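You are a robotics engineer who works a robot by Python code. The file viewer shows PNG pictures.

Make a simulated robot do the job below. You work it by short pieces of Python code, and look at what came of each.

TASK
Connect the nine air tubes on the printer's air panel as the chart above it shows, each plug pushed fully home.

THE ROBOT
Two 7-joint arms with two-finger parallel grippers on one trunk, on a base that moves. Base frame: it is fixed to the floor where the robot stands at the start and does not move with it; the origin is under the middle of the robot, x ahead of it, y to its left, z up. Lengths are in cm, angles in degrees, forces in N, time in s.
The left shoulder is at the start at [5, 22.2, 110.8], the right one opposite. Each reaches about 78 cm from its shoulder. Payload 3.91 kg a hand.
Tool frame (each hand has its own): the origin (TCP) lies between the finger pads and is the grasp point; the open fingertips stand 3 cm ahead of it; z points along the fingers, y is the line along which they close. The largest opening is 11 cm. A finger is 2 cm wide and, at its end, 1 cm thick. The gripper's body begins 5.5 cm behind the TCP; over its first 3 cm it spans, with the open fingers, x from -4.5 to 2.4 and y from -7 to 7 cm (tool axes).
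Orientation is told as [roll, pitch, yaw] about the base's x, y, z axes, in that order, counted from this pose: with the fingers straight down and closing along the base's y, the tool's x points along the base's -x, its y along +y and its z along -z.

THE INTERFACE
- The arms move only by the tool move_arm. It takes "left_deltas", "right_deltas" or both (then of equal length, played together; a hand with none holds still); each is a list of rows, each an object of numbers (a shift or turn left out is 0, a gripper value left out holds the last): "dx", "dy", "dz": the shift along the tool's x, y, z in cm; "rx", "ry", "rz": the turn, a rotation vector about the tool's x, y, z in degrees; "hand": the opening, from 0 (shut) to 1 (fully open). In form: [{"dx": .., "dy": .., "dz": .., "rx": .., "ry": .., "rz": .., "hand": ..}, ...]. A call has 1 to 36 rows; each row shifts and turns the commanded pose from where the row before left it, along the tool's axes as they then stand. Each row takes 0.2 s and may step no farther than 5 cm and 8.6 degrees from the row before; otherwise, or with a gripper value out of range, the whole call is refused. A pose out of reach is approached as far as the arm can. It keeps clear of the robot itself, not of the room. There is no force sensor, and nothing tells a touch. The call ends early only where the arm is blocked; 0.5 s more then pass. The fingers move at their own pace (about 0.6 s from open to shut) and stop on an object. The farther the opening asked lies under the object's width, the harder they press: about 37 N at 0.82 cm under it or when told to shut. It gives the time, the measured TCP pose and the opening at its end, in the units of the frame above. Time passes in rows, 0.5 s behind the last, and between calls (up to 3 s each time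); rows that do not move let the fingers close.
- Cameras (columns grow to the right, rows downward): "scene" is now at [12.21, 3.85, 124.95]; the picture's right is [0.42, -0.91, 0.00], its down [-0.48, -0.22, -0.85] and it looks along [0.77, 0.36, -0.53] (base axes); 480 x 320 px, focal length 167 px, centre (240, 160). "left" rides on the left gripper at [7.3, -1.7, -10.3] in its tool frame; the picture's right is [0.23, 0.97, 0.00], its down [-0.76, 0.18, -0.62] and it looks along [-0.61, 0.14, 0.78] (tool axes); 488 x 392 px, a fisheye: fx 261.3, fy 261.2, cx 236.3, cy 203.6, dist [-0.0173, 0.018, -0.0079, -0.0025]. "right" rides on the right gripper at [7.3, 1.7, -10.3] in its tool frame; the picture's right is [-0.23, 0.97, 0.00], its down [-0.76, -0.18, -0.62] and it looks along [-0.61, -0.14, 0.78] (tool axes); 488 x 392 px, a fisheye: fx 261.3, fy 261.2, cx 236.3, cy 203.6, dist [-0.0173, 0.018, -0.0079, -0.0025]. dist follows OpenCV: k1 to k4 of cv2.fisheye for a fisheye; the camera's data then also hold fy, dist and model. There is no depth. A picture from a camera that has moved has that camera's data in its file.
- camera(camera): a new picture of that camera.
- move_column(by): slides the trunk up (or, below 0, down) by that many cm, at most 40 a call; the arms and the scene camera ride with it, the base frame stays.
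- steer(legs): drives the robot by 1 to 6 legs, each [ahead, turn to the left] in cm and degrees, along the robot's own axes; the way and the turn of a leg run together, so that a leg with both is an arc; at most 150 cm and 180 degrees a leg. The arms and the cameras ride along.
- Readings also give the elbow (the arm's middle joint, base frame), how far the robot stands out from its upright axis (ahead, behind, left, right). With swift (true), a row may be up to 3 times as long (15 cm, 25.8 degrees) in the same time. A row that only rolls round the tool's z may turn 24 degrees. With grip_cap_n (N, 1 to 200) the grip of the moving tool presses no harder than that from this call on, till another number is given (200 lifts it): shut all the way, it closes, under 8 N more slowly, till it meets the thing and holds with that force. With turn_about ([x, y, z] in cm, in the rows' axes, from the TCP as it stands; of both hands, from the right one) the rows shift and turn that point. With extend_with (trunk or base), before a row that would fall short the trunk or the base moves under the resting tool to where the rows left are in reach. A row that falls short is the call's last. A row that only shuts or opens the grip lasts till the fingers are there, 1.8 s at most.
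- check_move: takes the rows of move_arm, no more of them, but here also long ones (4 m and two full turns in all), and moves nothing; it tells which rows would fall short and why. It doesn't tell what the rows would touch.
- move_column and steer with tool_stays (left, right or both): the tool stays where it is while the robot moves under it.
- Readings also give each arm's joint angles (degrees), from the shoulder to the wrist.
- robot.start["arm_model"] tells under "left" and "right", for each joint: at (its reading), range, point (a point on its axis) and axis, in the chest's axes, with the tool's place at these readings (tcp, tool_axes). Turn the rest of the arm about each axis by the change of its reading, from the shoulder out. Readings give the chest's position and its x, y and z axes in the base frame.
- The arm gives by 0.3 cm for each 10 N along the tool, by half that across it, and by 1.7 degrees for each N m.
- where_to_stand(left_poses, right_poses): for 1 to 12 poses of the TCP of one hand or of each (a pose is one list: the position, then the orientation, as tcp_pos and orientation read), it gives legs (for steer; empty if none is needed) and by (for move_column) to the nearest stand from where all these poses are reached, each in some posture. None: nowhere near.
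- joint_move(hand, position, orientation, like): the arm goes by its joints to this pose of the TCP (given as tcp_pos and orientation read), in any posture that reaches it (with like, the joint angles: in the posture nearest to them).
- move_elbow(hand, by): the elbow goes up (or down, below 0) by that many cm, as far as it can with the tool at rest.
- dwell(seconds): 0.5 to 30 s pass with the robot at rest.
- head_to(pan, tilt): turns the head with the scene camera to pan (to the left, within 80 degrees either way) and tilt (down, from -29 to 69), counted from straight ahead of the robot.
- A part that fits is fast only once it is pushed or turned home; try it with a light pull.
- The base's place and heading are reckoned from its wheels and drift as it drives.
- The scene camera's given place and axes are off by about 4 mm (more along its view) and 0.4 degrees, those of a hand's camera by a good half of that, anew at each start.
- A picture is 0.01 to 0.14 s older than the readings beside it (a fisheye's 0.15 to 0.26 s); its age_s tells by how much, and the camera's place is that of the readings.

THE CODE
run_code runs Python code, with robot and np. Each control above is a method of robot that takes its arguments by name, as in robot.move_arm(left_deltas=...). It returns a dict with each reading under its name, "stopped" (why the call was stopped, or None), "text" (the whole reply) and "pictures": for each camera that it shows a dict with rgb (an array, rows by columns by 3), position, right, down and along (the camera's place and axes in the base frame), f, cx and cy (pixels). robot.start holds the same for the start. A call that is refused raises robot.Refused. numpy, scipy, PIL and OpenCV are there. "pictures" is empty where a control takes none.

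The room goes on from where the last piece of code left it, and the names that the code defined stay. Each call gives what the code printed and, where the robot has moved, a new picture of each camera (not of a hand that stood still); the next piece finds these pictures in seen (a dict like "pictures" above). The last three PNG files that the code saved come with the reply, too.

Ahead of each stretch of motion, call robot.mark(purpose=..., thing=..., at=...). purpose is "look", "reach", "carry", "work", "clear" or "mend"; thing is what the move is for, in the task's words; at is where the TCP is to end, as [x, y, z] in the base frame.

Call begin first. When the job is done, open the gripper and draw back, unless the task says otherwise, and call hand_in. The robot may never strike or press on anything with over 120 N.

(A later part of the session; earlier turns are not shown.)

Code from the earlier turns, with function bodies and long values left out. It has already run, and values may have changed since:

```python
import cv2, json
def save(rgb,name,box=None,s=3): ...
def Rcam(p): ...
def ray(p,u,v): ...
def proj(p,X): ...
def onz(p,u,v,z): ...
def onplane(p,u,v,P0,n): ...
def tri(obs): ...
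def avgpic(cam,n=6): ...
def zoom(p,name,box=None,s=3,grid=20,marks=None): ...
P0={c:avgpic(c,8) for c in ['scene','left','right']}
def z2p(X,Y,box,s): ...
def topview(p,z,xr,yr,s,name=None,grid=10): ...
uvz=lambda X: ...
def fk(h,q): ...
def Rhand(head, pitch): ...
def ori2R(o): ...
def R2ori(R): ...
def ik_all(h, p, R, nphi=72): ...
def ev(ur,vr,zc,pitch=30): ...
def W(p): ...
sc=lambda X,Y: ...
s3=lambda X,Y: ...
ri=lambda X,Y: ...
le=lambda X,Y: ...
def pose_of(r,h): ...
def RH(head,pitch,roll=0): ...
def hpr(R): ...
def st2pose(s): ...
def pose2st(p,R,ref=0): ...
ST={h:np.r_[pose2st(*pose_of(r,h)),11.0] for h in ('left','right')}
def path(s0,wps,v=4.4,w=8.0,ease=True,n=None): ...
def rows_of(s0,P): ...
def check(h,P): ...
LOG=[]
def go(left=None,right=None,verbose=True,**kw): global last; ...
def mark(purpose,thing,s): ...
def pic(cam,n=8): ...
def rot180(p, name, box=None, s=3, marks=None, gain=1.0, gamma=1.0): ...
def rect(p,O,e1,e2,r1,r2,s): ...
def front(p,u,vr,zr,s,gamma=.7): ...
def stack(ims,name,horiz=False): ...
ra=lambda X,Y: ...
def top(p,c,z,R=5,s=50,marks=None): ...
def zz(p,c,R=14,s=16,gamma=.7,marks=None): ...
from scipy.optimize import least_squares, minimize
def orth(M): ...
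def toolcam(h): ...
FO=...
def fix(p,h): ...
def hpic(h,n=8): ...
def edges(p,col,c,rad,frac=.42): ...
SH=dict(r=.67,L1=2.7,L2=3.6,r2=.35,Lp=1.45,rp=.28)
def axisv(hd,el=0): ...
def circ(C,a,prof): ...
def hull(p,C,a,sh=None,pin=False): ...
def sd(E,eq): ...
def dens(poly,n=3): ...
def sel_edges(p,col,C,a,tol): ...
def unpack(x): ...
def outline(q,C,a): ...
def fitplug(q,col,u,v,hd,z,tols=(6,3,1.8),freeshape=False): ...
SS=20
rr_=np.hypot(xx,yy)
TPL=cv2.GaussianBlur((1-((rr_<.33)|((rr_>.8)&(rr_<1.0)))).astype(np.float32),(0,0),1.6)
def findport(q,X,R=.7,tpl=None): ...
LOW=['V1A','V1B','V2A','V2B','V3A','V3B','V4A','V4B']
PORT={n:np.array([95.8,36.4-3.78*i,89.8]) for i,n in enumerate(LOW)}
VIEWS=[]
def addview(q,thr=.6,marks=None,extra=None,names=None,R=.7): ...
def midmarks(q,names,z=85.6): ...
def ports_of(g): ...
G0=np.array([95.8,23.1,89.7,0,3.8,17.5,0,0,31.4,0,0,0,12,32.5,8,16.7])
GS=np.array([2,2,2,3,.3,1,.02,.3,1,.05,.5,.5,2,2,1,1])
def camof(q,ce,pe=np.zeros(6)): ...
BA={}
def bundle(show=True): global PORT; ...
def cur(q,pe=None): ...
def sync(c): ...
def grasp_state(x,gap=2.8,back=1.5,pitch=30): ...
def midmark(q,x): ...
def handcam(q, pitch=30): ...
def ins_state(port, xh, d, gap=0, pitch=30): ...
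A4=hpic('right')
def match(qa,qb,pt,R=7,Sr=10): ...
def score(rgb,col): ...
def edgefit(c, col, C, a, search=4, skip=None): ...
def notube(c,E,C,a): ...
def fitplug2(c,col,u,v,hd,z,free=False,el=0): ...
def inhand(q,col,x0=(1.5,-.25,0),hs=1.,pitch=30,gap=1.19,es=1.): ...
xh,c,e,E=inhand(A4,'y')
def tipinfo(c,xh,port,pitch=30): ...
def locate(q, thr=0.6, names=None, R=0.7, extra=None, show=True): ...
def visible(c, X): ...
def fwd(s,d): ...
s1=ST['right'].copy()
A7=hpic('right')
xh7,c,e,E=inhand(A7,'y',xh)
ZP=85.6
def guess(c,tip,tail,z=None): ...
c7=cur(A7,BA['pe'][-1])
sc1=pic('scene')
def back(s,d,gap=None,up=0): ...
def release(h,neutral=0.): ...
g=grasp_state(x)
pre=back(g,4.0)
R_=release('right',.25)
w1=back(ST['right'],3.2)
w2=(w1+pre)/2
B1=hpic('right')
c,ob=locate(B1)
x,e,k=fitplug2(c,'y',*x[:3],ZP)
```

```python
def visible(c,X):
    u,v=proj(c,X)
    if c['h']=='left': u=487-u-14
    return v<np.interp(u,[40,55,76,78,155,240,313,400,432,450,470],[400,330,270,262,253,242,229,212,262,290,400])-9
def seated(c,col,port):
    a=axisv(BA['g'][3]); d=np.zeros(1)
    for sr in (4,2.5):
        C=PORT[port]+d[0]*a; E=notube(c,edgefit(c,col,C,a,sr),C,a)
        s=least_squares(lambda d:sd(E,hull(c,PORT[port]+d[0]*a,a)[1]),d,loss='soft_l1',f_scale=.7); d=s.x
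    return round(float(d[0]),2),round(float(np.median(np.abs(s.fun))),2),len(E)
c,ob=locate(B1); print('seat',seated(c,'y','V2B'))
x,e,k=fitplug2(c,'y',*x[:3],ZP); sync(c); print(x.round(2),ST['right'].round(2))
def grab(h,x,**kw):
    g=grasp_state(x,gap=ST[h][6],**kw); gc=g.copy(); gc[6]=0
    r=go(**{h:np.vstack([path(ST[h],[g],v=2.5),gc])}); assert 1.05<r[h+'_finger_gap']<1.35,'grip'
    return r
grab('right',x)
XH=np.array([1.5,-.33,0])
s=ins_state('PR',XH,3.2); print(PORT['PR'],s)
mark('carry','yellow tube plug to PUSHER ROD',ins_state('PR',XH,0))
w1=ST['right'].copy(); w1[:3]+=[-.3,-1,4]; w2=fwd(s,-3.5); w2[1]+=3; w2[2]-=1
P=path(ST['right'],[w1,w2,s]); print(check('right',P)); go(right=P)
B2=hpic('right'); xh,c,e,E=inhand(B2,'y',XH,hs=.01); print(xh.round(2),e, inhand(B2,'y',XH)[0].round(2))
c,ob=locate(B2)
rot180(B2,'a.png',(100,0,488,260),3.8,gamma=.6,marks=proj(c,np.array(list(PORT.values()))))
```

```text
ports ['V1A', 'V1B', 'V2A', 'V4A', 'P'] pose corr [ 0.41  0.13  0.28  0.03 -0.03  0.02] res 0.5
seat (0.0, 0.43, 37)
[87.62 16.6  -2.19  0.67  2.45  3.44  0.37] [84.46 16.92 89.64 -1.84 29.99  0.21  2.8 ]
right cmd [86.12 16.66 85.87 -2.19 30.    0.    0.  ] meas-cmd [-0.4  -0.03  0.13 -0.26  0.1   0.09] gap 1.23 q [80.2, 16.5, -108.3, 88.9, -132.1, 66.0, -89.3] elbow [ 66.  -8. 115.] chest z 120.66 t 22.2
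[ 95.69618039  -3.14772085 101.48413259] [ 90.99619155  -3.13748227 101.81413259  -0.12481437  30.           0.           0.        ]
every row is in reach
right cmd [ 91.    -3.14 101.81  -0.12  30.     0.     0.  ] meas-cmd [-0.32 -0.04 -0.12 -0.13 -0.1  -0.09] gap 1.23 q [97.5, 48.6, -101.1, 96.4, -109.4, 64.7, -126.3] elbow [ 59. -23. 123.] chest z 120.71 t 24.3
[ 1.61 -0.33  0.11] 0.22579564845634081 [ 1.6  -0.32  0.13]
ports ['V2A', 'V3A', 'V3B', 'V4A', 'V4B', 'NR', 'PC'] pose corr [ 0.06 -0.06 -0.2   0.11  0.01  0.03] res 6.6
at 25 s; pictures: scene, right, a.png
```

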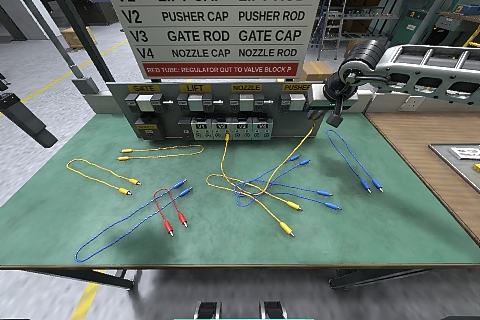

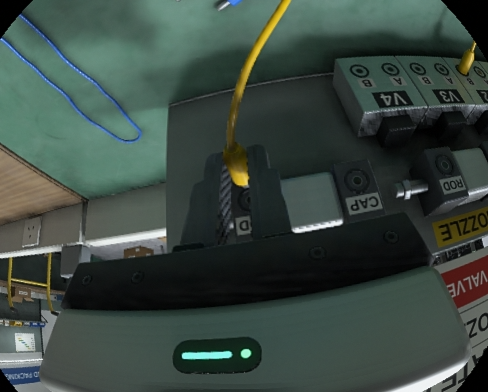

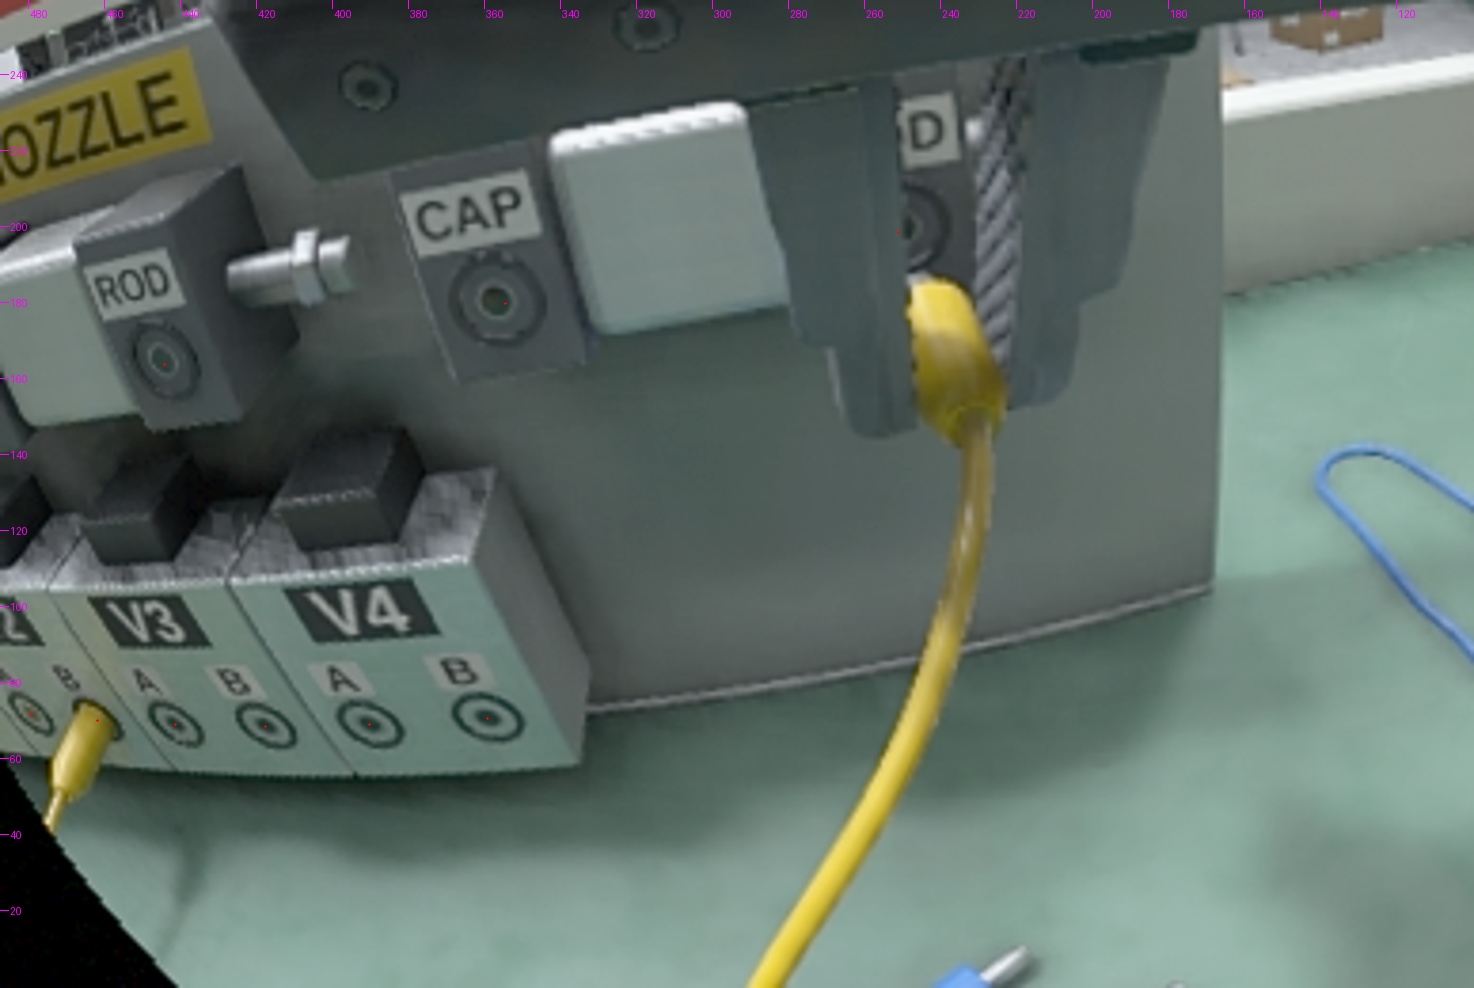

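```python
SLIT={'right':np.array([(248.5,188.5),(251,240),(231.5,243),(231,184),(236,188),(242,189)],float)}
def findhalf(c,port,R=.5,poly=None):
    X=PORT[port]; m=np.zeros(c['rgb'].shape[:2]+(3,),np.uint8); cv2.fillPoly(m,[np.round((SLIT[c['h']] if poly is None else poly)*16).astype(np.int32)],(255,255,255),shift=4)
    m=cv2.erode(m,np.ones((2,2),np.uint8)); H=1.2+R; ar=(X+[0,H,H],[0,-1,0],[0,0,-1],(0,2*H),(0,2*H),SS)
    im=rect(c,*ar).mean(2); mk=rect(dict(c,rgb=m),*ar)[...,0]>200; n=im.shape[0]-48; M=np.full((n,n),-1.)
    for i in range(n):
        for j in range(n):
            w=mk[i:i+49,j:j+49]&(rr_<1.18)
            if w.sum()>150: M[i,j]=np.corrcoef(im[i:i+49,j:j+49][w],TPL[w])[0,1]
    i,j=np.unravel_index(M.argmax(),M.shape)
    if not(0<i<n-1 and 0<j<n-1): return None
    di=.5*(M[i-1,j]-M[i+1,j])/(M[i-1,j]-2*M[i,j]+M[i+1,j]); dj=.5*(M[i,j-1]-M[i,j+1])/(M[i,j-1]-2*M[i,j]+M[i,j+1])
    Y=X+[0,R-(j+dj)/SS,R-(i+di)/SS]; return Y,proj(c,Y),float(M[i,j])
o=findhalf(cur(A4,BA['pe'][4]),'V2B'); print('test',o,PORT['V2B'])
o=findhalf(c,'PR'); print(o,PORT['PR'])
import inspect
PS=np.array([.15,.15,.15,.1,.1,.1])
def bundle(show=True):
    global PORT
    ms=sorted({m for v in VIEWS for m in v['marks']}); nv=len(VIEWS); m0=[]
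    for m in ms:
        v=[v for v in VIEWS if m in v['marks']][0]; m0+=list(onz(v['q'],*v['marks'][m][0],85.6)[:2])
    pe0=np.zeros((nv,6)); n0=min(nv,len(BA['pe'])); pe0[:n0]=BA['pe'][:n0]
    x0=np.r_[BA['g'],BA['left'],BA['right'],.95,3,85.6,pe0.ravel(),m0]; k=len(G0)
    def f(x):
        g=x[:k]; ce={'left':x[k:k+6],'right':x[k+6:k+12]}; fw,fz,zp=x[k+12:k+15]; pe=x[k+15:k+15+6*nv].reshape(-1,6); mm=x[k+15+6*nv:].reshape(-1,2)
        Pp=ports_of(g); res=[(g-G0)/GS,[(fw-.95)/.1,(fz-3)/.04,(zp-85.6)/1],(pe/PS).ravel()]
        for h in ce:
            res.append(ce[h]/[.16,.16,.16,.2,.2,.2]); c=camof(dict(P0[h],h=h,R_t=np.eye(3),p_t=np.zeros(3)),ce[h])
            F=np.array(FO[h]); res.append(((proj(c,np.c_[np.where(F[:,3]==0,fw,-fw),F[:,0],np.full(len(F),fz)])-F[:,1:3])/.6).ravel())
        for v,e in zip(VIEWS,pe):
            c=camof(v['q'],ce[v['q']['h']],e)
            X=[Pp[n] for n in v['ports']]+[[*mm[ms.index(n)],zp] for n in v['marks']]; ob=list(v['ports'].values())+list(v['marks'].values())
            if X: res.append(((proj(c,np.array(X))-np.array([o[0] for o in ob]))/np.array([o[1] for o in ob])[:,None]).ravel())
        return np.concatenate(res)
    s=least_squares(f,x0,loss='soft_l1',f_scale=2,x_scale='jac',max_nfev=25); x=s.x; sg=np.sqrt(np.diag(np.linalg.inv(s.jac.T@s.jac)))
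    BA.update(g=x[:k],left=x[k:k+6],right=x[k+6:k+12],zpfit=x[k+14],pe=x[k+15:k+15+6*nv].reshape(-1,6),marks=dict(zip(ms,x[k+15+6*nv:].reshape(-1,2))))
    PORT=ports_of(x[:k])
    if show:
        print('g',x[:k].round(2),'\n +-',sg[:k].round(2)); print('L',BA['left'].round(2),'R',BA['right'].round(2),'finger,zp',x[k+12:k+15].round(2),sg[k+14].round(2),'rms',np.sqrt(np.mean(s.fun**2)).round(2),'max',np.abs(s.fun).max().round(1)); print(BA['pe'][-2:].round(2))
        c=cur(VIEWS[-1]['q'],BA['pe'][-1]); print({k:(proj(c,PORT[k])-v[0]).round(1).tolist() for k,v in VIEWS[-1]['ports'].items()})
ob2=dict(ob); ob2['PR']=(o[1],.35)
VIEWS.append(dict(q=B1,ports=locate(B1)[1],marks={})); VIEWS.append(dict(q=B2,ports=ob2,marks={})); bundle()
c=cur(B2,BA['pe'][-1]); xh=inhand(B2,'y',XH,hs=.01)[0]; print(xh,tipinfo(c,xh,'PR'))
```

```text
test (array([95.70033311, 24.9662252 , 89.82517037]), array([250.74246125, 196.60015755]), 0.919147122735399) [95.70033311 24.98746774 89.82119456]
(array([ 95.69618039,  -3.18086228, 101.48977747]), array([250.47195522, 198.50116666]), 0.6669690750865993) [ 95.69618039  -3.14772085 101.48413259]
ports ['V1A', 'V1B', 'V2A', 'V4A', 'P'] pose corr [ 0.41  0.13  0.28  0.03 -0.03  0.02] res 0.5
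g [95.68 23.05 89.77 -0.24  3.8  17.48 -0.01 -0.07 31.56 -0.   -0.06 -0.01 11.71 32.88  8.18 16.99] 
 +- [0.1  0.06 0.09 0.13 0.01 0.08 0.02 0.05 0.22 0.05 0.17 0.05 0.05 0.14 0.05 0.06]
L [ 0.21  0.01 -0.06  0.02 -0.07  0.05] R [ 0.14 -0.08 -0.05  0.01 -0.1  -0.12] finger,zp [ 0.95  3.   85.53] 0.12 rms 0.56 max 2.2
[[ 0.32  0.09  0.26  0.01 -0.02  0.01]
 [-0.   -0.11 -0.24  0.07  0.01  0.03]]
{'V2A': [0.1, -0.1], 'V3A': [0.1, 0.0], 'V3B': [0.0, 0.0], 'V4A': [0.0, 0.0], 'V4B': [-0.0, 0.0], 'NR': [-0.0, -0.2], 'PC': [-0.4, -0.2], 'PR': [0.1, 0.0]}
[ 1.61693692 -0.33011963  0.23672638] {'shoulder': array([-3.36,  0.01, -0.23]), 'tip': array([-2.06,  0.01, -0.23]), 'head': -0.0, 'el': 0.2}
at 25 s; pictures: none, as the robot has not moved
```

```python
def enter(h,port,col,xh,c,name,pitch=30):
    sync(c); mark('work',name,ins_state(port,xh,0,pitch=pitch))
    d0=-tipinfo(c,xh,port,pitch)['shoulder'][0]
    ds=[d for d in (2.3,) if d<d0-.3]+[1.7,1.2,.85]
    go(**{h:[ins_state(port,xh,d,pitch=pitch) for d in ds]},verbose=False)
    q=hpic(h); c,ob=locate(q,show=False); x2,_,e,_=inhand(q,col,xh,hs=.01,pitch=pitch); t=tipinfo(c,xh,port,pitch)
    print('entered',t,'in hand',x2.round(2),'ports',list(ob))
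    ok=abs(t['shoulder'][0]+.85)<.2 and abs(x2[0]-xh[0])<.15 and abs(x2[2]-xh[2])<2.5 and len(ob)>=2
    return ok,q,c,t
def home(h,port,col,xh,t,over=.42,pull=.2,pitch=30):
    s0=ST[h].copy(); d=-t['shoulder'][0]
    go(**{h:[fwd(s0,.45),fwd(s0,d),fwd(s0,d+over),fwd(s0,d+over),fwd(s0,d+over),fwd(s0,d),fwd(s0,d-pull)]},verbose=False)
    q=hpic(h); c,ob=locate(q,show=False); x2,_,e,_=inhand(q,col,xh,hs=.01,pitch=pitch); t=tipinfo(c,x2,port,pitch)
    print('after pull',t,'with old in-hand',tipinfo(c,xh,port,pitch)['shoulder'],'in hand',x2.round(2),'ports',list(ob),'meas-cmd',(LOG[-1][2]-LOG[-1][1][:6]).round(2))
    return q,c,ob
ok,q,c,t=enter('right','PR','y',xh,c,'yellow tube plug into PUSHER ROD')
if ok: q,c,ob=home('right','PR','y',xh,t)
rot180(q,'a.png',(150,110,400,230),6,gamma=.6)
```

```text
entered {'shoulder': array([-1.61, -0.08, -0.15]), 'tip': array([-0.31, -0.08, -0.17]), 'head': -0.2, 'el': -1.2} in hand [ 1.64 -0.33  0.35] ports ['V3A', 'V3B', 'V4A', 'V4B', 'NR', 'PC']
at 26 s; pictures: scene, right, a.png
```

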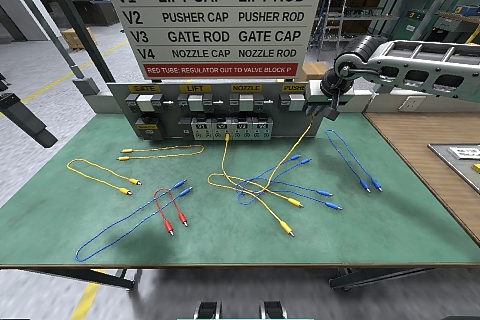

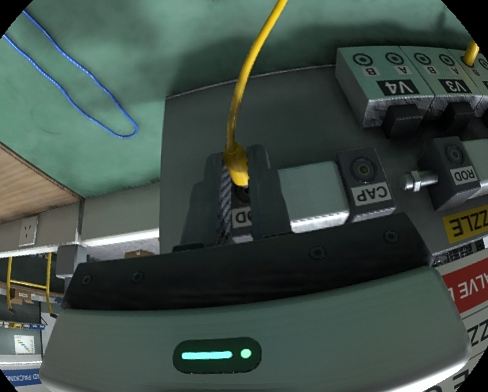

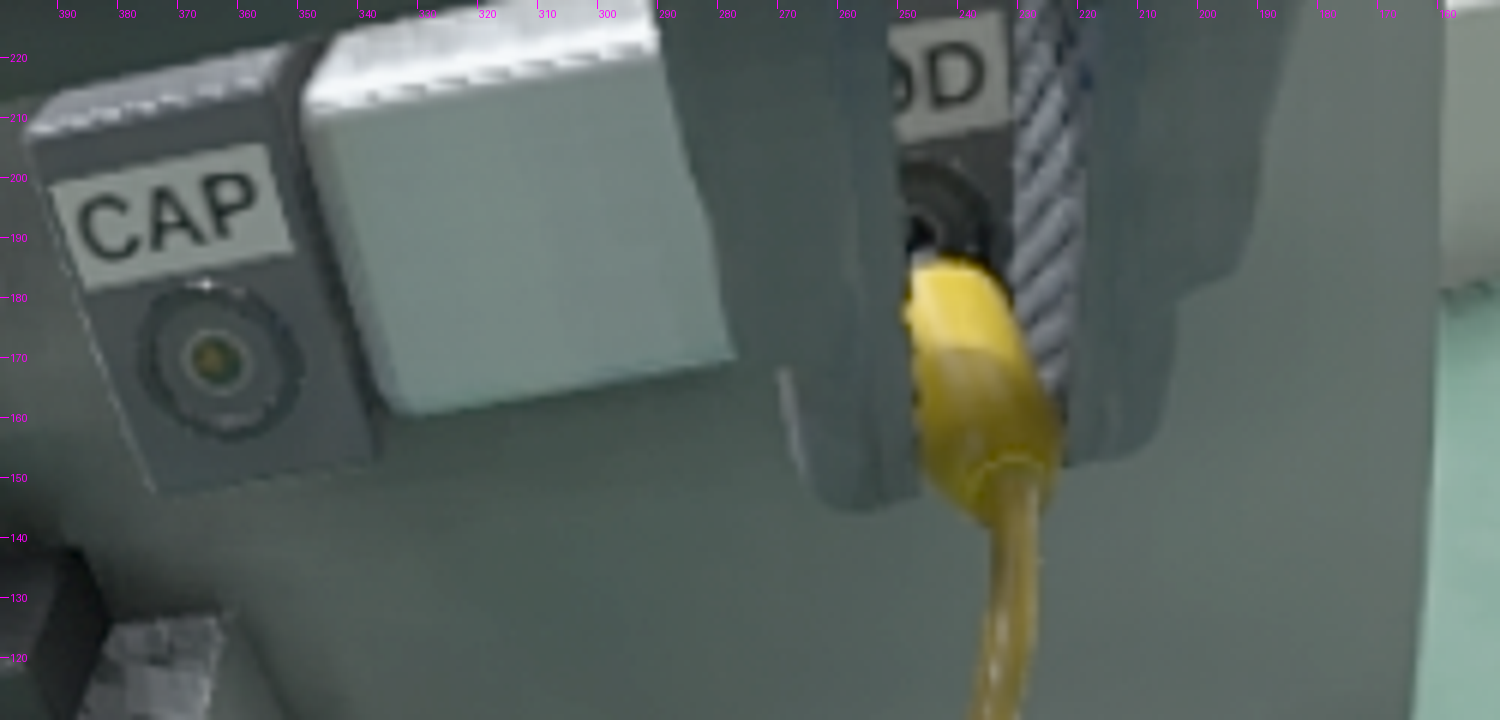

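```python
print(LOG[-1][1].round(2),(LOG[-1][2]-LOG[-1][1][:6]).round(2),LOG[-1][3]['right_joint angles'],LOG[-1][3]['stopped'])
B3,c3=q,c
mark('mend','yellow tube plug at PUSHER ROD',fwd(ST['right'],-1))
go(right=[fwd(ST['right'],-.6),fwd(ST['right'],-1.0)])
B4=hpic('right'); c,ob=locate(B4); print(tipinfo(c,xh,'PR'),inhand(B4,'y',XH)[0].round(2),inhand(B3,'y',XH)[0].round(2))
stack([rot180(q,None,(215,135,275,215),11,gamma=.55,marks=proj(cc,circ(PORT['PR'],axisv(0),[(0,.33),(0,1)]))) for q,cc in ((B3,c3),(B4,c))],'a.png',True)
```

```text
[ 93.09  -3.22 101.82  -0.24  29.76   0.     0.  ] [-0.79  0.01  0.   -0.26 -1.16 -0.18] [96.9, 45.2, -100.4, 89.5, -106.5, 64.9, -130.4] None
right cmd [ 92.09  -3.21 101.82  -0.24  29.76   0.     0.  ] meas-cmd [ 0.21 -0.06 -0.13 -0.16 -0.06 -0.17] gap 1.23 q [96.9, 46.3, -100.5, 91.6, -108.2, 64.3, -128.9] elbow [ 60. -22. 123.] chest z 120.67 t 26.7
ports ['V3A', 'V3B', 'V4A', 'V4B', 'NR', 'PC'] pose corr [-0.17 -0.09 -0.13  0.02  0.1   0.03] res 0.9
{'shoulder': array([-1.73, -0.11, -0.15]), 'tip': array([-0.43, -0.11, -0.16]), 'head': -0.1, 'el': -0.2} [ 1.64 -0.33  0.3 ] [ 1.63 -0.33  0.23]
at 27 s; pictures: scene, a.png
```

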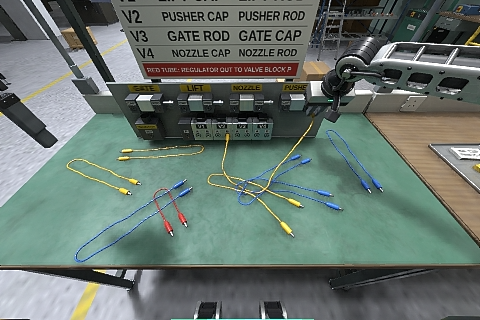

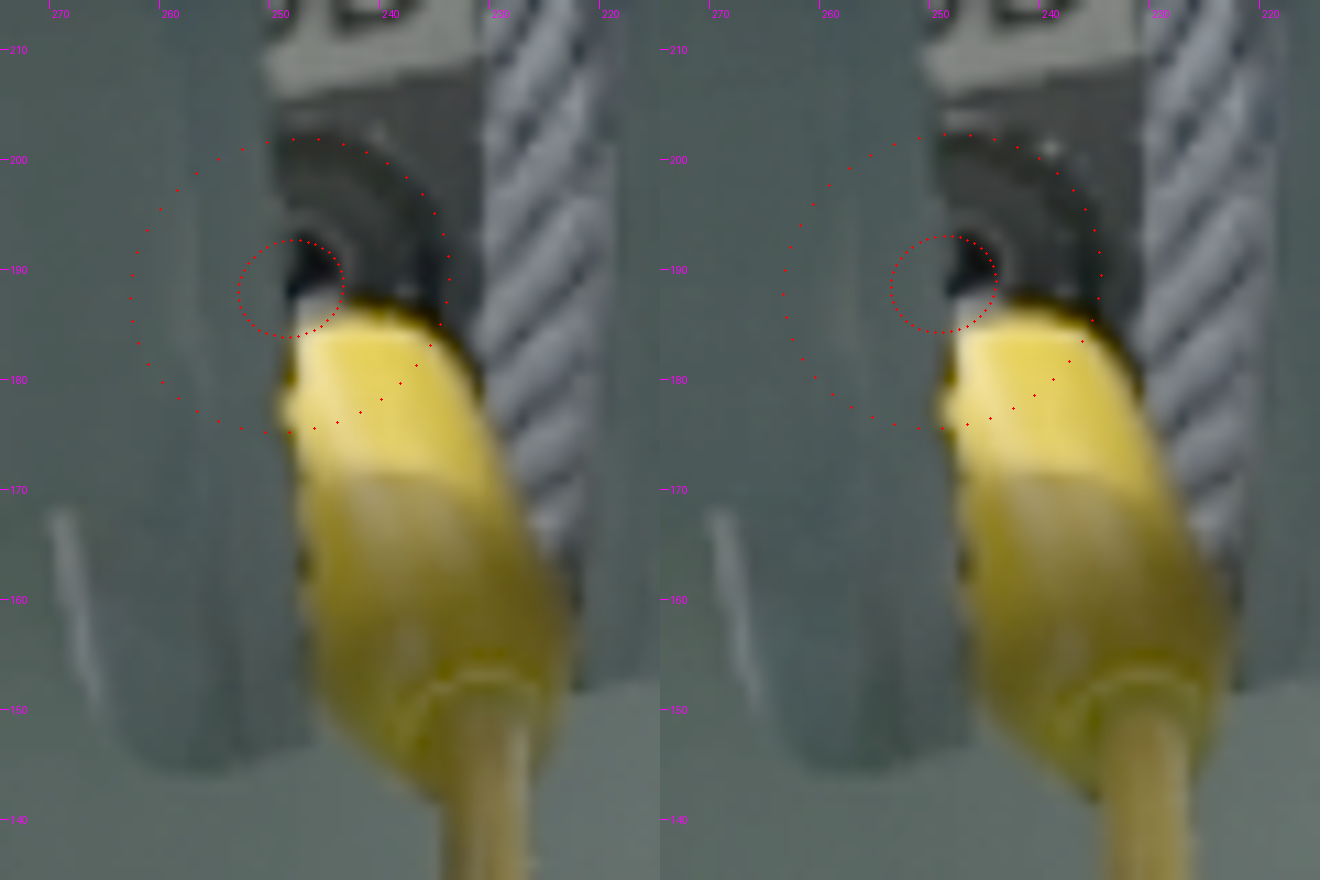

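```python
for i in range(3):
    r=robot.camera(camera='right'); print(r.get('time'),r['pictures']['right']['age_s'],r['pictures']['right']['position'],r['text'][:100])
B5=hpic('right'); c,ob=locate(B5); print(tipinfo(c,xh,'PR'))
print(B4['position'],B5['position'],B4['age_s'],B1['age_s'])
for h,cm,m,r in LOG: print(cm.round(2),(m-cm[:6]).round(2),r['chest position'],r['robot x, y, heading'],r['time'])
```

```text
None 0.242 [ 78.27  15.46 109.22] taken
None 0.242 [ 78.27  15.46 109.22] taken
None 0.242 [ 78.27  15.46 109.22] taken
ports ['V3A', 'V3B', 'V4A', 'V4B', 'NR', 'PC'] pose corr [-0.17 -0.09 -0.13  0.02  0.1   0.03] res 0.9
{'shoulder': array([-1.73, -0.11, -0.15]), 'tip': array([-0.43, -0.11, -0.16]), 'head': -0.1, 'el': -0.2}
[ 79.63012998  -1.48866039 109.22153952] [ 79.63012998  -1.48866039 109.22153952] 0.242 0.255
[83.  26.6 92.2  0.  30.   0.   2.8] [ 0.31  0.09  0.13 -0.15  0.1   0.09] [28.02, 27.29, 120.64] [28.24, 27.02, 11.8] 11.4
[86.38 26.32 86.01 -6.16 30.    0.    2.8 ] [-0.08  0.21  0.02  0.21 -0.1  -0.09] [28.02, 27.3, 120.64] [28.24, 27.02, 11.8] 12.7
[86.63 26.37 85.81 -5.37 30.    0.    0.  ] [-0.17  0.23  0.31 -0.13 -0.1   0.  ] [27.89, 27.15, 120.8] [28.24, 27.03, 11.8] 13.6
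[91.14 24.93 90.08 -0.31 30.    0.    0.  ] [ 0.06  0.02 -0.21 -0.29  0.2  -0.17] [27.96, 27.3, 120.62] [28.24, 27.02, 11.8] 15.1
[93.46 24.95 89.98 -0.15 29.39  0.    0.  ] [ 0.03  0.1   0.26  0.2  -0.19 -0.09] [27.93, 27.3, 120.63] [28.24, 27.03, 11.8] 16.1
[94.56 24.95 89.98 -0.15 29.39  0.    0.  ] [-0.41  0.06  0.29 -0.15 -0.49 -0.18] [27.84, 27.06, 120.56] [28.23, 27.02, 11.8] 17.7
[93.86 24.95 89.98 -0.15 29.39  0.    0.  ] [ 0.28  0.07  0.26  0.1   0.01 -0.09] [28.11, 27.29, 120.73] [28.26, 27.03, 11.8] 18.3
[94.11 24.95 89.98 -0.15 29.39  0.    2.7 ] [ 0.22  0.   -0.04  0.1   0.01 -0.09] [28.09, 27.28, 120.73] [28.24, 27.02, 11.8] 19.0
[84.16 16.76 89.33 -2.07 30.    0.    2.8 ] [-0.09  0.    0.17  0.27  0.    0.35] [28.09, 27.28, 120.74] [28.24, 27.02, 11.8] 20.8
[86.12 16.66 85.87 -2.19 30.    0.    0.  ] [-0.4  -0.03  0.13 -0.26  0.1   0.09] [27.86, 27.24, 120.66] [28.24, 27.02, 11.8] 22.2
[ 91.    -3.14 101.81  -0.12  30.     0.     0.  ] [-0.32 -0.04 -0.12 -0.13 -0.1  -0.09] [27.95, 27.3, 120.71] [28.24, 27.02, 11.8] 24.3
[ 93.09  -3.22 101.82  -0.24  29.76   0.     0.  ] [-0.79  0.01  0.   -0.26 -1.16 -0.18] [27.71, 27.21, 120.64] [28.21, 27.02, 11.8] 26.0
[ 92.09  -3.21 101.82  -0.24  29.76   0.     0.  ] [ 0.21 -0.06 -0.13 -0.16 -0.06 -0.17] [28.01, 27.26, 120.67] [28.27, 27.03, 11.9] 26.7
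at 27 s; pictures: none, as the robot has not moved
```

```python
r=robot.dwell(seconds=.5); print(r['time'],pose2st(*pose_of(r,'right'))-ST['right'][:6])
B5=hpic('right'); c,ob=locate(B5); print(tipinfo(c,xh,'PR'),B5['age_s'],B5['position'])
o=findhalf(c,'PR'); print(o[0]-PORT['PR'],o[2])
stack([rot180(q,None,(215,135,275,215),11,gamma=.55) for q in (B4,B5)],'a.png',True)
```

```text
27.2 [ 0.19428615 -0.06364087 -0.12500375 -0.11202911 -0.06323606 -0.08686314]
ports ['V3A', 'V3B', 'V4A', 'V4B', 'NR', 'PC'] pose corr [-0.11 -0.03 -0.16  0.03 -0.    0.07] res 1.0
{'shoulder': array([-1.66, -0.05, -0.17]), 'tip': array([-0.36, -0.05, -0.16]), 'head': -0.0, 'el': 0.0} 0.252 [ 79.6161575   -1.50616842 109.21125987]
[ 0.         -0.00870585 -0.01583349] 0.518794100373303
at 27 s; pictures: scene, a.png
```

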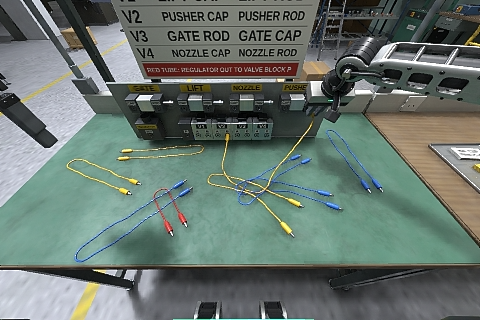

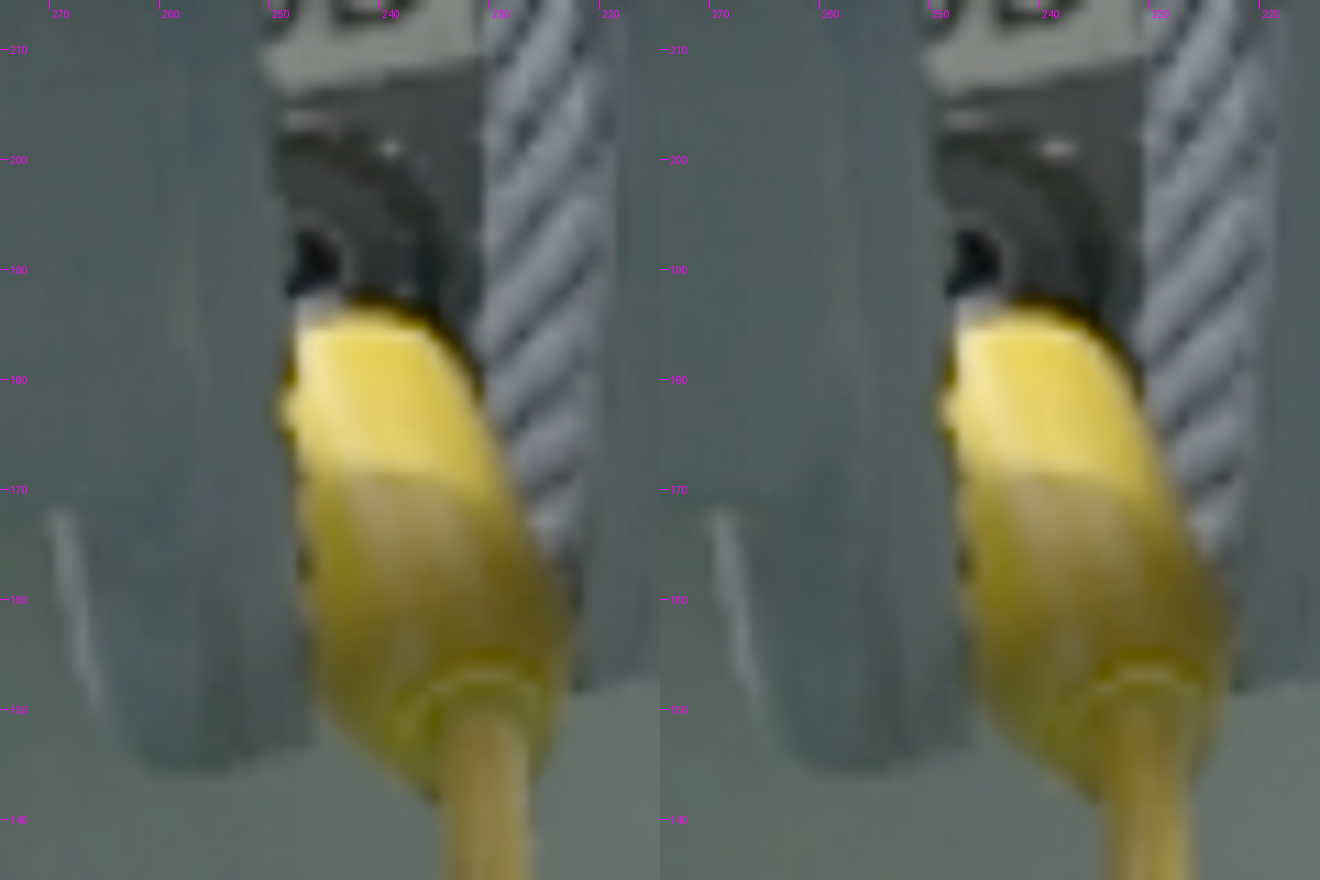

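```python
xh=np.array([1.93,-.48,0.2]); print(tipinfo(c,xh,'PR')); sync(c)
go(right=[ins_state('PR',xh,1.6)]*2)
def look(h,dw=True):
    if dw: robot.dwell(seconds=.5)
    return hpic(h)
B6a=hpic('right'); c,ob=locate(B6a); print(tipinfo(c,xh,'PR'))
B6=look('right'); c,ob=locate(B6); print(tipinfo(c,xh,'PR')); o=findhalf(c,'PR'); print(o[0]-PORT['PR'],o[2])
stack([rot180(q,None,(215,135,275,215),11,gamma=.55) for q in (B6a,B6)],'a.png',True)
```

```text
{'shoulder': array([-1.35, -0.05, -0.32]), 'tip': array([-0.05, -0.05, -0.32]), 'head': -0.0, 'el': -0.0}
right cmd [ 92.03  -3.21 101.97  -0.24  29.8    0.     0.  ] meas-cmd [-0.07 -0.02 -0.04 -0.21 -0.1  -0.09] gap 1.23 q [97.3, 46.7, -100.3, 92.5, -108.3, 64.7, -128.5] elbow [ 60. -22. 123.] chest z 120.67 t 27.8
ports ['V3A', 'V3B', 'V4A', 'V4B', 'NR', 'PC'] pose corr [ 0.1   0.05 -0.19  0.02 -0.06 -0.03] res 0.9
{'shoulder': array([-1.67, -0.  ,  0.04]), 'tip': array([-0.37, -0.  ,  0.04]), 'head': -0.0, 'el': 0.0}
ports ['V3A', 'V3B', 'V4A', 'V4B', 'NR', 'PC'] pose corr [ 0.11  0.04 -0.19  0.02 -0.05 -0.03] res 0.9
{'shoulder': array([-1.67, -0.01,  0.05]), 'tip': array([-0.37, -0.01,  0.05]), 'head': -0.0, 'el': 0.0}
[ 0.         -0.04234554  0.00600939] 0.703217577464511
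at 28 s; pictures: scene, right, a.png
```

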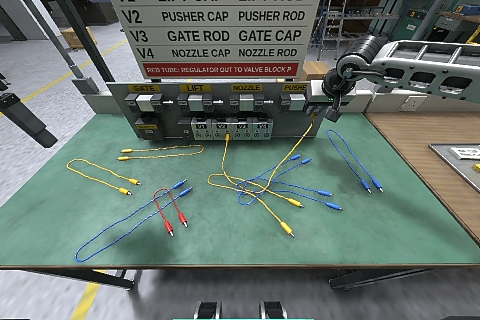

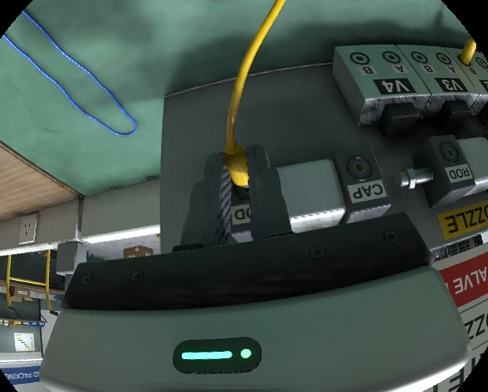

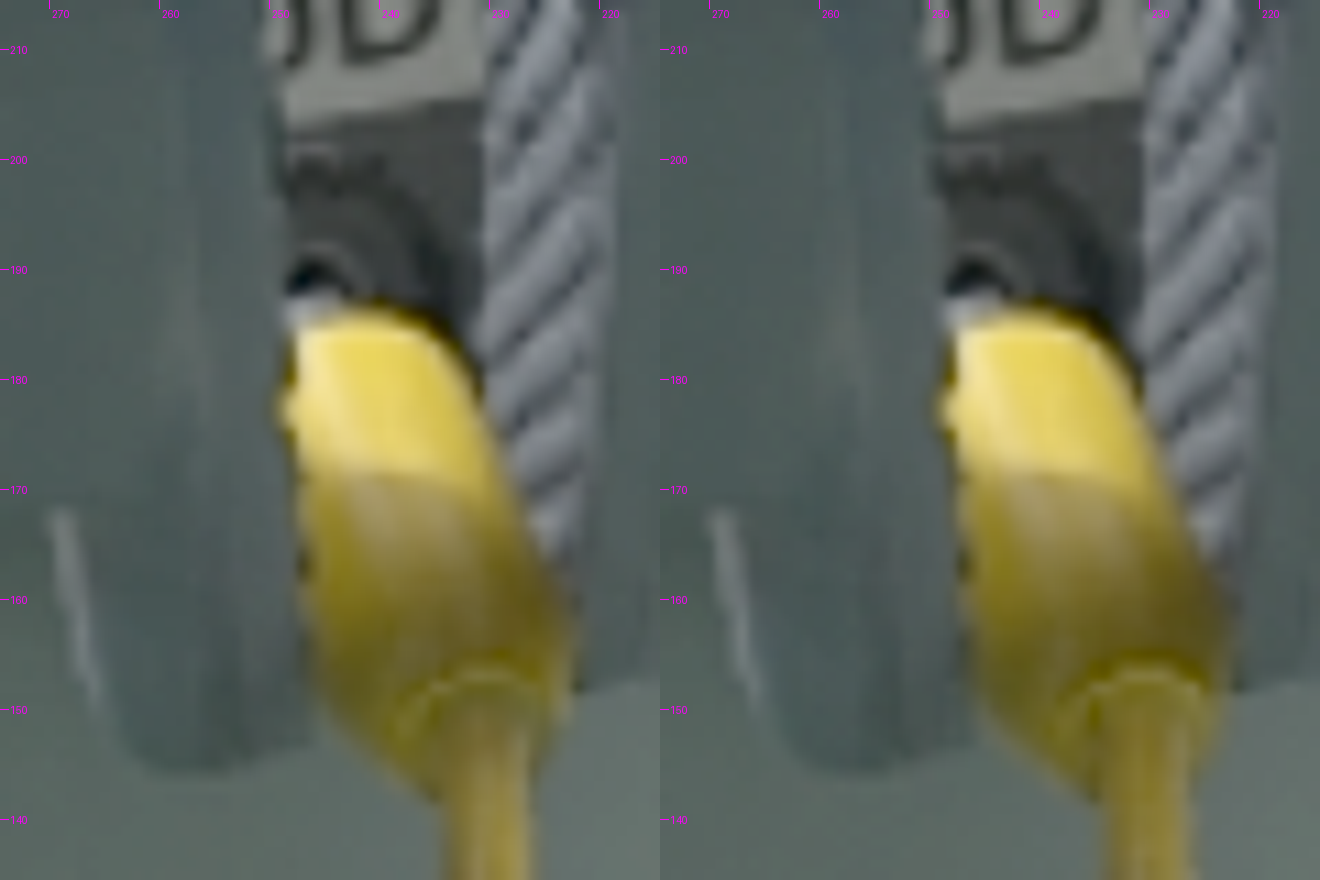

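```python
def enter(h,port,col,xh,c,name,pitch=30,dz=0,dv=0):
    sync(c); mark('work',name,ins_state(port,xh,0,pitch=pitch))
    d0=-tipinfo(c,xh,port,pitch)['shoulder'][0]
    ds=[d for d in (2.3,1.7) if d<d0-.15]+[1.35,.95,.95]
    off=np.array([0,dv,dz,0,0,0,0])
    go(**{h:[ins_state(port,xh,d,pitch=pitch)+off for d in ds]},verbose=False)
    q=hpic(h); c,ob=locate(q,show=False); x2,_,e,_=inhand(q,col,xh,hs=.01,pitch=pitch); t=tipinfo(c,xh,port,pitch)
    print('entered',t,'in hand',x2.round(2),'ports',list(ob),'meas-cmd',(LOG[-1][2]-LOG[-1][1][:6]).round(2))
    ok=abs(t['shoulder'][0]+.95)<.17 and abs(x2[0]-xh[0])<.15 and abs(x2[2]-xh[2])<2.5 and len(ob)>=2
    return ok,q,c,t
def home(h,port,col,xh,t,over=.45,pull=.2,pitch=30):
    s0=ST[h].copy(); d=-t['shoulder'][0]
    go(**{h:[fwd(s0,.5),fwd(s0,d),fwd(s0,d+over),fwd(s0,d+over),fwd(s0,d+over),fwd(s0,d),fwd(s0,d-pull),fwd(s0,d-pull)]},verbose=False)
    q=hpic(h); c,ob=locate(q,show=False); x2,_,e,_=inhand(q,col,xh,hs=.01,pitch=pitch); t=tipinfo(c,x2,port,pitch)
    print('after pull',t,'with old in-hand',tipinfo(c,xh,port,pitch)['shoulder'],'in hand',x2.round(2),'ports',list(ob),'meas-cmd',(LOG[-1][2]-LOG[-1][1][:6]).round(2))
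    return q,c,ob
ok,q,c,t=enter('right','PR','y',xh,c,'yellow tube plug into PUSHER ROD',dv=-.02)
if ok: q,c,ob=home('right','PR','y',xh,t)
rot180(q,'a.png',(150,110,400,230),6,gamma=.6)
```

```text
entered {'shoulder': array([-0.99,  0.04,  0.1 ]), 'tip': array([0.31, 0.04, 0.1 ]), 'head': 0.1, 'el': 0.1} in hand [ 1.83 -0.46 -0.16] ports ['V3A', 'V3B', 'V4A', 'V4B', 'NR', 'PC'] meas-cmd [ 0.02  0.03  0.14 -0.11  0.   -0.09]
after pull {'shoulder': array([-0.08,  0.04,  0.12]), 'tip': array([1.22, 0.03, 0.12]), 'head': -0.1, 'el': -0.1} with old in-hand [0.02 0.04 0.09] in hand [ 1.82 -0.45 -0.24] ports ['V3A', 'V3B', 'V4A', 'V4B', 'NR', 'PC'] meas-cmd [ 0.24  0.18  0.05 -0.06  0.4  -0.  ]
at 31 s; pictures: scene, right, a.png
```

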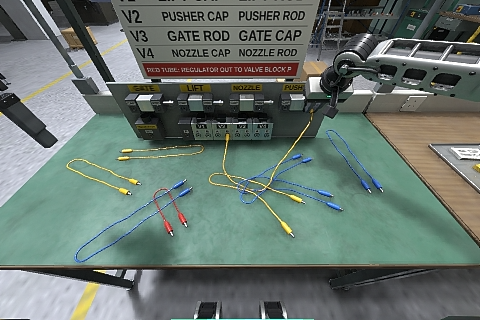

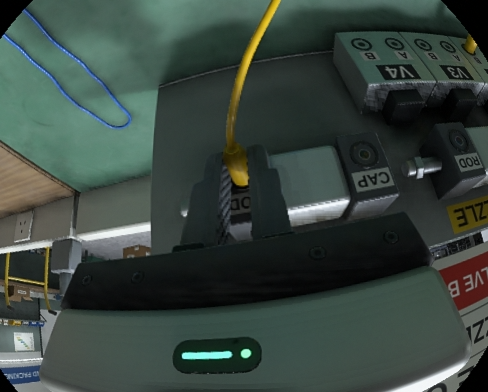

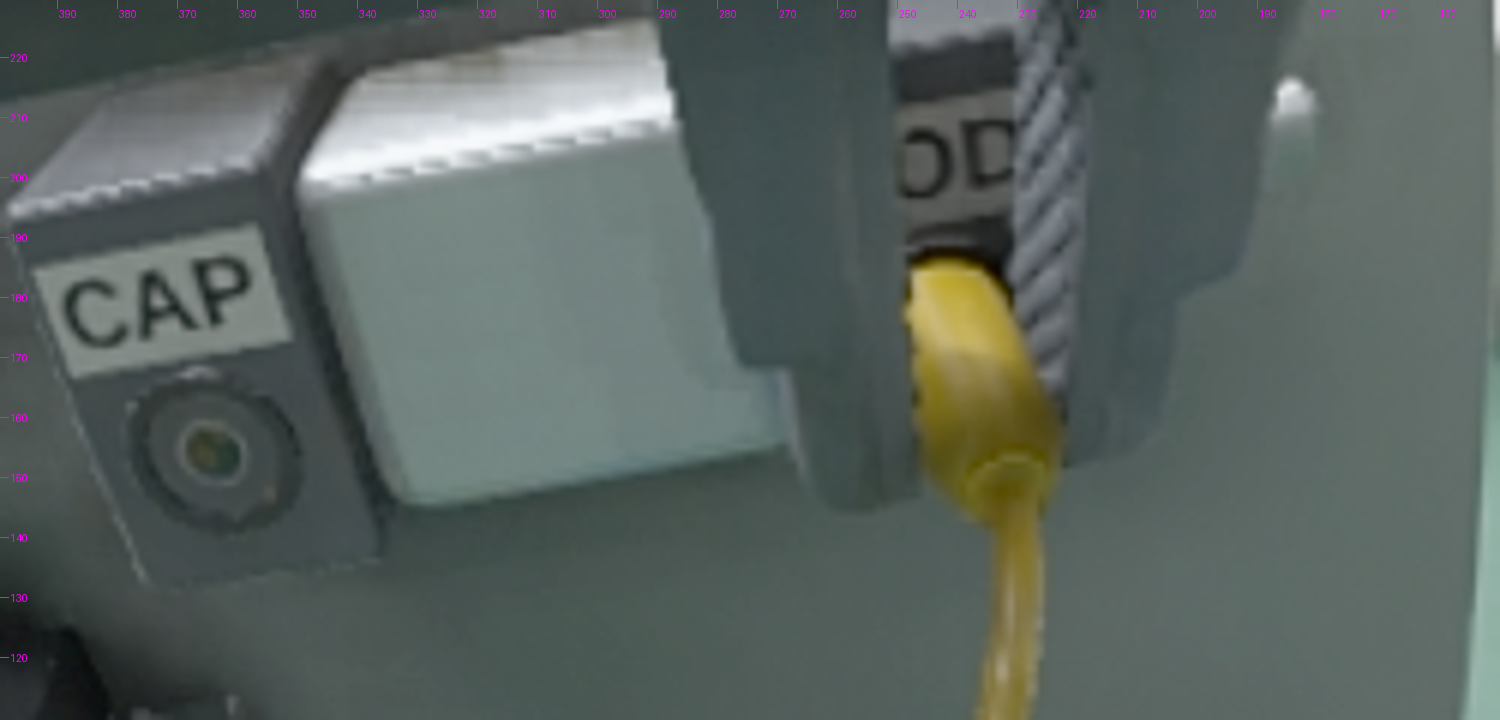

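```python
B7=q
for v in VIEWS: v['stale']=False
for i in (0,3,4,7,8): VIEWS[i]['stale']=True
for q_ in (B5,B6,B7):
    c,ob=locate(q_,show=False)
    if q_ is not B7: o=findhalf(c,'PR'); ob['PR']=(o[1],.35)
    VIEWS.append(dict(q=q_,ports=ob,marks={},stale=False))
def bundle(show=True):
    global PORT
    ms=sorted({m for v in VIEWS for m in v['marks']}); nv=len(VIEWS); m0=[]
    for m in ms:
        v=[v for v in VIEWS if m in v['marks']][0]; m0+=list(onz(v['q'],*v['marks'][m][0],85.6)[:2])
    pe0=np.zeros((nv,6)); n0=min(nv,len(BA['pe'])); pe0[:n0]=BA['pe'][:n0]
    ps=np.array([[.4,.4,.4,.25,.25,.25] if v.get('stale') else [.1,.1,.1,.1,.1,.1] for v in VIEWS])
    x0=np.r_[BA['g'],BA['left'],BA['right'],.95,3,85.6,pe0.ravel(),m0]; k=len(G0)
    def f(x):
        g=x[:k]; ce={'left':x[k:k+6],'right':x[k+6:k+12]}; fw,fz,zp=x[k+12:k+15]; pe=x[k+15:k+15+6*nv].reshape(-1,6); mm=x[k+15+6*nv:].reshape(-1,2)
        Pp=ports_of(g); res=[(g-G0)/GS,[(fw-.95)/.1,(fz-3)/.04,(zp-85.6)/1],(pe/ps).ravel()]
        for h in ce:
            res.append(ce[h]/[.16,.16,.16,.2,.2,.2]); c=camof(dict(P0[h],h=h,R_t=np.eye(3),p_t=np.zeros(3)),ce[h])
            F=np.array(FO[h]); res.append(((proj(c,np.c_[np.where(F[:,3]==0,fw,-fw),F[:,0],np.full(len(F),fz)])-F[:,1:3])/.6).ravel())
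        for v,e in zip(VIEWS,pe):
            c=camof(v['q'],ce[v['q']['h']],e)
            X=[Pp[n] for n in v['ports']]+[[*mm[ms.index(n)],zp] for n in v['marks']]; ob=list(v['ports'].values())+list(v['marks'].values())
            if X: res.append(((proj(c,np.array(X))-np.array([o[0] for o in ob]))/np.array([o[1] for o in ob])[:,None]).ravel())
        return np.concatenate(res)
    s=least_squares(f,x0,loss='soft_l1',f_scale=2,x_scale='jac',max_nfev=20); x=s.x; sg=np.sqrt(np.diag(np.linalg.inv(s.jac.T@s.jac)))
    BA.update(g=x[:k],left=x[k:k+6],right=x[k+6:k+12],zpfit=x[k+14],pe=x[k+15:k+15+6*nv].reshape(-1,6),marks=dict(zip(ms,x[k+15+6*nv:].reshape(-1,2))))
    PORT=ports_of(x[:k])
    if show:
        print('g',x[:k].round(2),'\n +-',sg[:k].round(2)); print('L',BA['left'].round(2),'R',BA['right'].round(2),'finger,zp',x[k+12:k+15].round(2),sg[k+14].round(2),'rms',np.sqrt(np.mean(s.fun**2)).round(2),'max',np.abs(s.fun).max().round(1))
        c=cur(VIEWS[-1]['q'],BA['pe'][-1]); print({k:(proj(c,PORT[k])-v[0]).round(1).tolist() for k,v in VIEWS[-1]['ports'].items()})
bundle(); print(BA['pe'].round(2))
# scene camera correction from known points
sc1=pic('scene'); zoom(sc1,'a.png',(180,95,400,250),7,10)
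```

```text
g [95.69 23.06 89.87 -0.23  3.8  17.49 -0.01 -0.07 31.57 -0.   -0.08 -0.01 11.73 32.9   8.21 17.  ] 
 +- [0.08 0.05 0.07 0.11 0.01 0.06 0.02 0.05 0.21 0.05 0.17 0.04 0.03 0.11 0.03 0.05]
L [ 0.23  0.   -0.05  0.01 -0.19  0.  ] R [ 0.15 -0.08 -0.05  0.01 -0.11 -0.15] finger,zp [ 0.95  3.   85.63] 0.1 rms 0.49 max 2.5
{'V3A': [0.0, -0.0], 'V3B': [-0.0, 0.0], 'V4A': [0.0, -0.0], 'V4B': [0.0, 0.0], 'NR': [-0.1, 0.0], 'PC': [-0.0, -0.0]}
[[-0.1  -0.09  0.14 -0.09  0.05  0.02]
 [-0.01  0.1  -0.03 -0.03 -0.02  0.11]
 [ 0.11  0.12  0.09 -0.01 -0.06  0.02]
 [-0.    0.14  0.42  0.03 -0.03  0.01]
 [-0.01 -0.02  0.    0.12 -0.   -0.21]
 [-0.04 -0.12  0.01  0.03 -0.01  0.03]
 [-0.12 -0.1   0.03 -0.08  0.01 -0.04]
 [ 0.34  0.08  0.35  0.05 -0.03  0.05]
 [ 0.02 -0.13 -0.13  0.11  0.02  0.06]
 [-0.09 -0.04 -0.04  0.02  0.01  0.06]
 [ 0.14  0.05 -0.08  0.01 -0.04 -0.05]
 [ 0.01 -0.01 -0.02  0.    0.01 -0.  ]]
at 31 s; pictures: a.png
```

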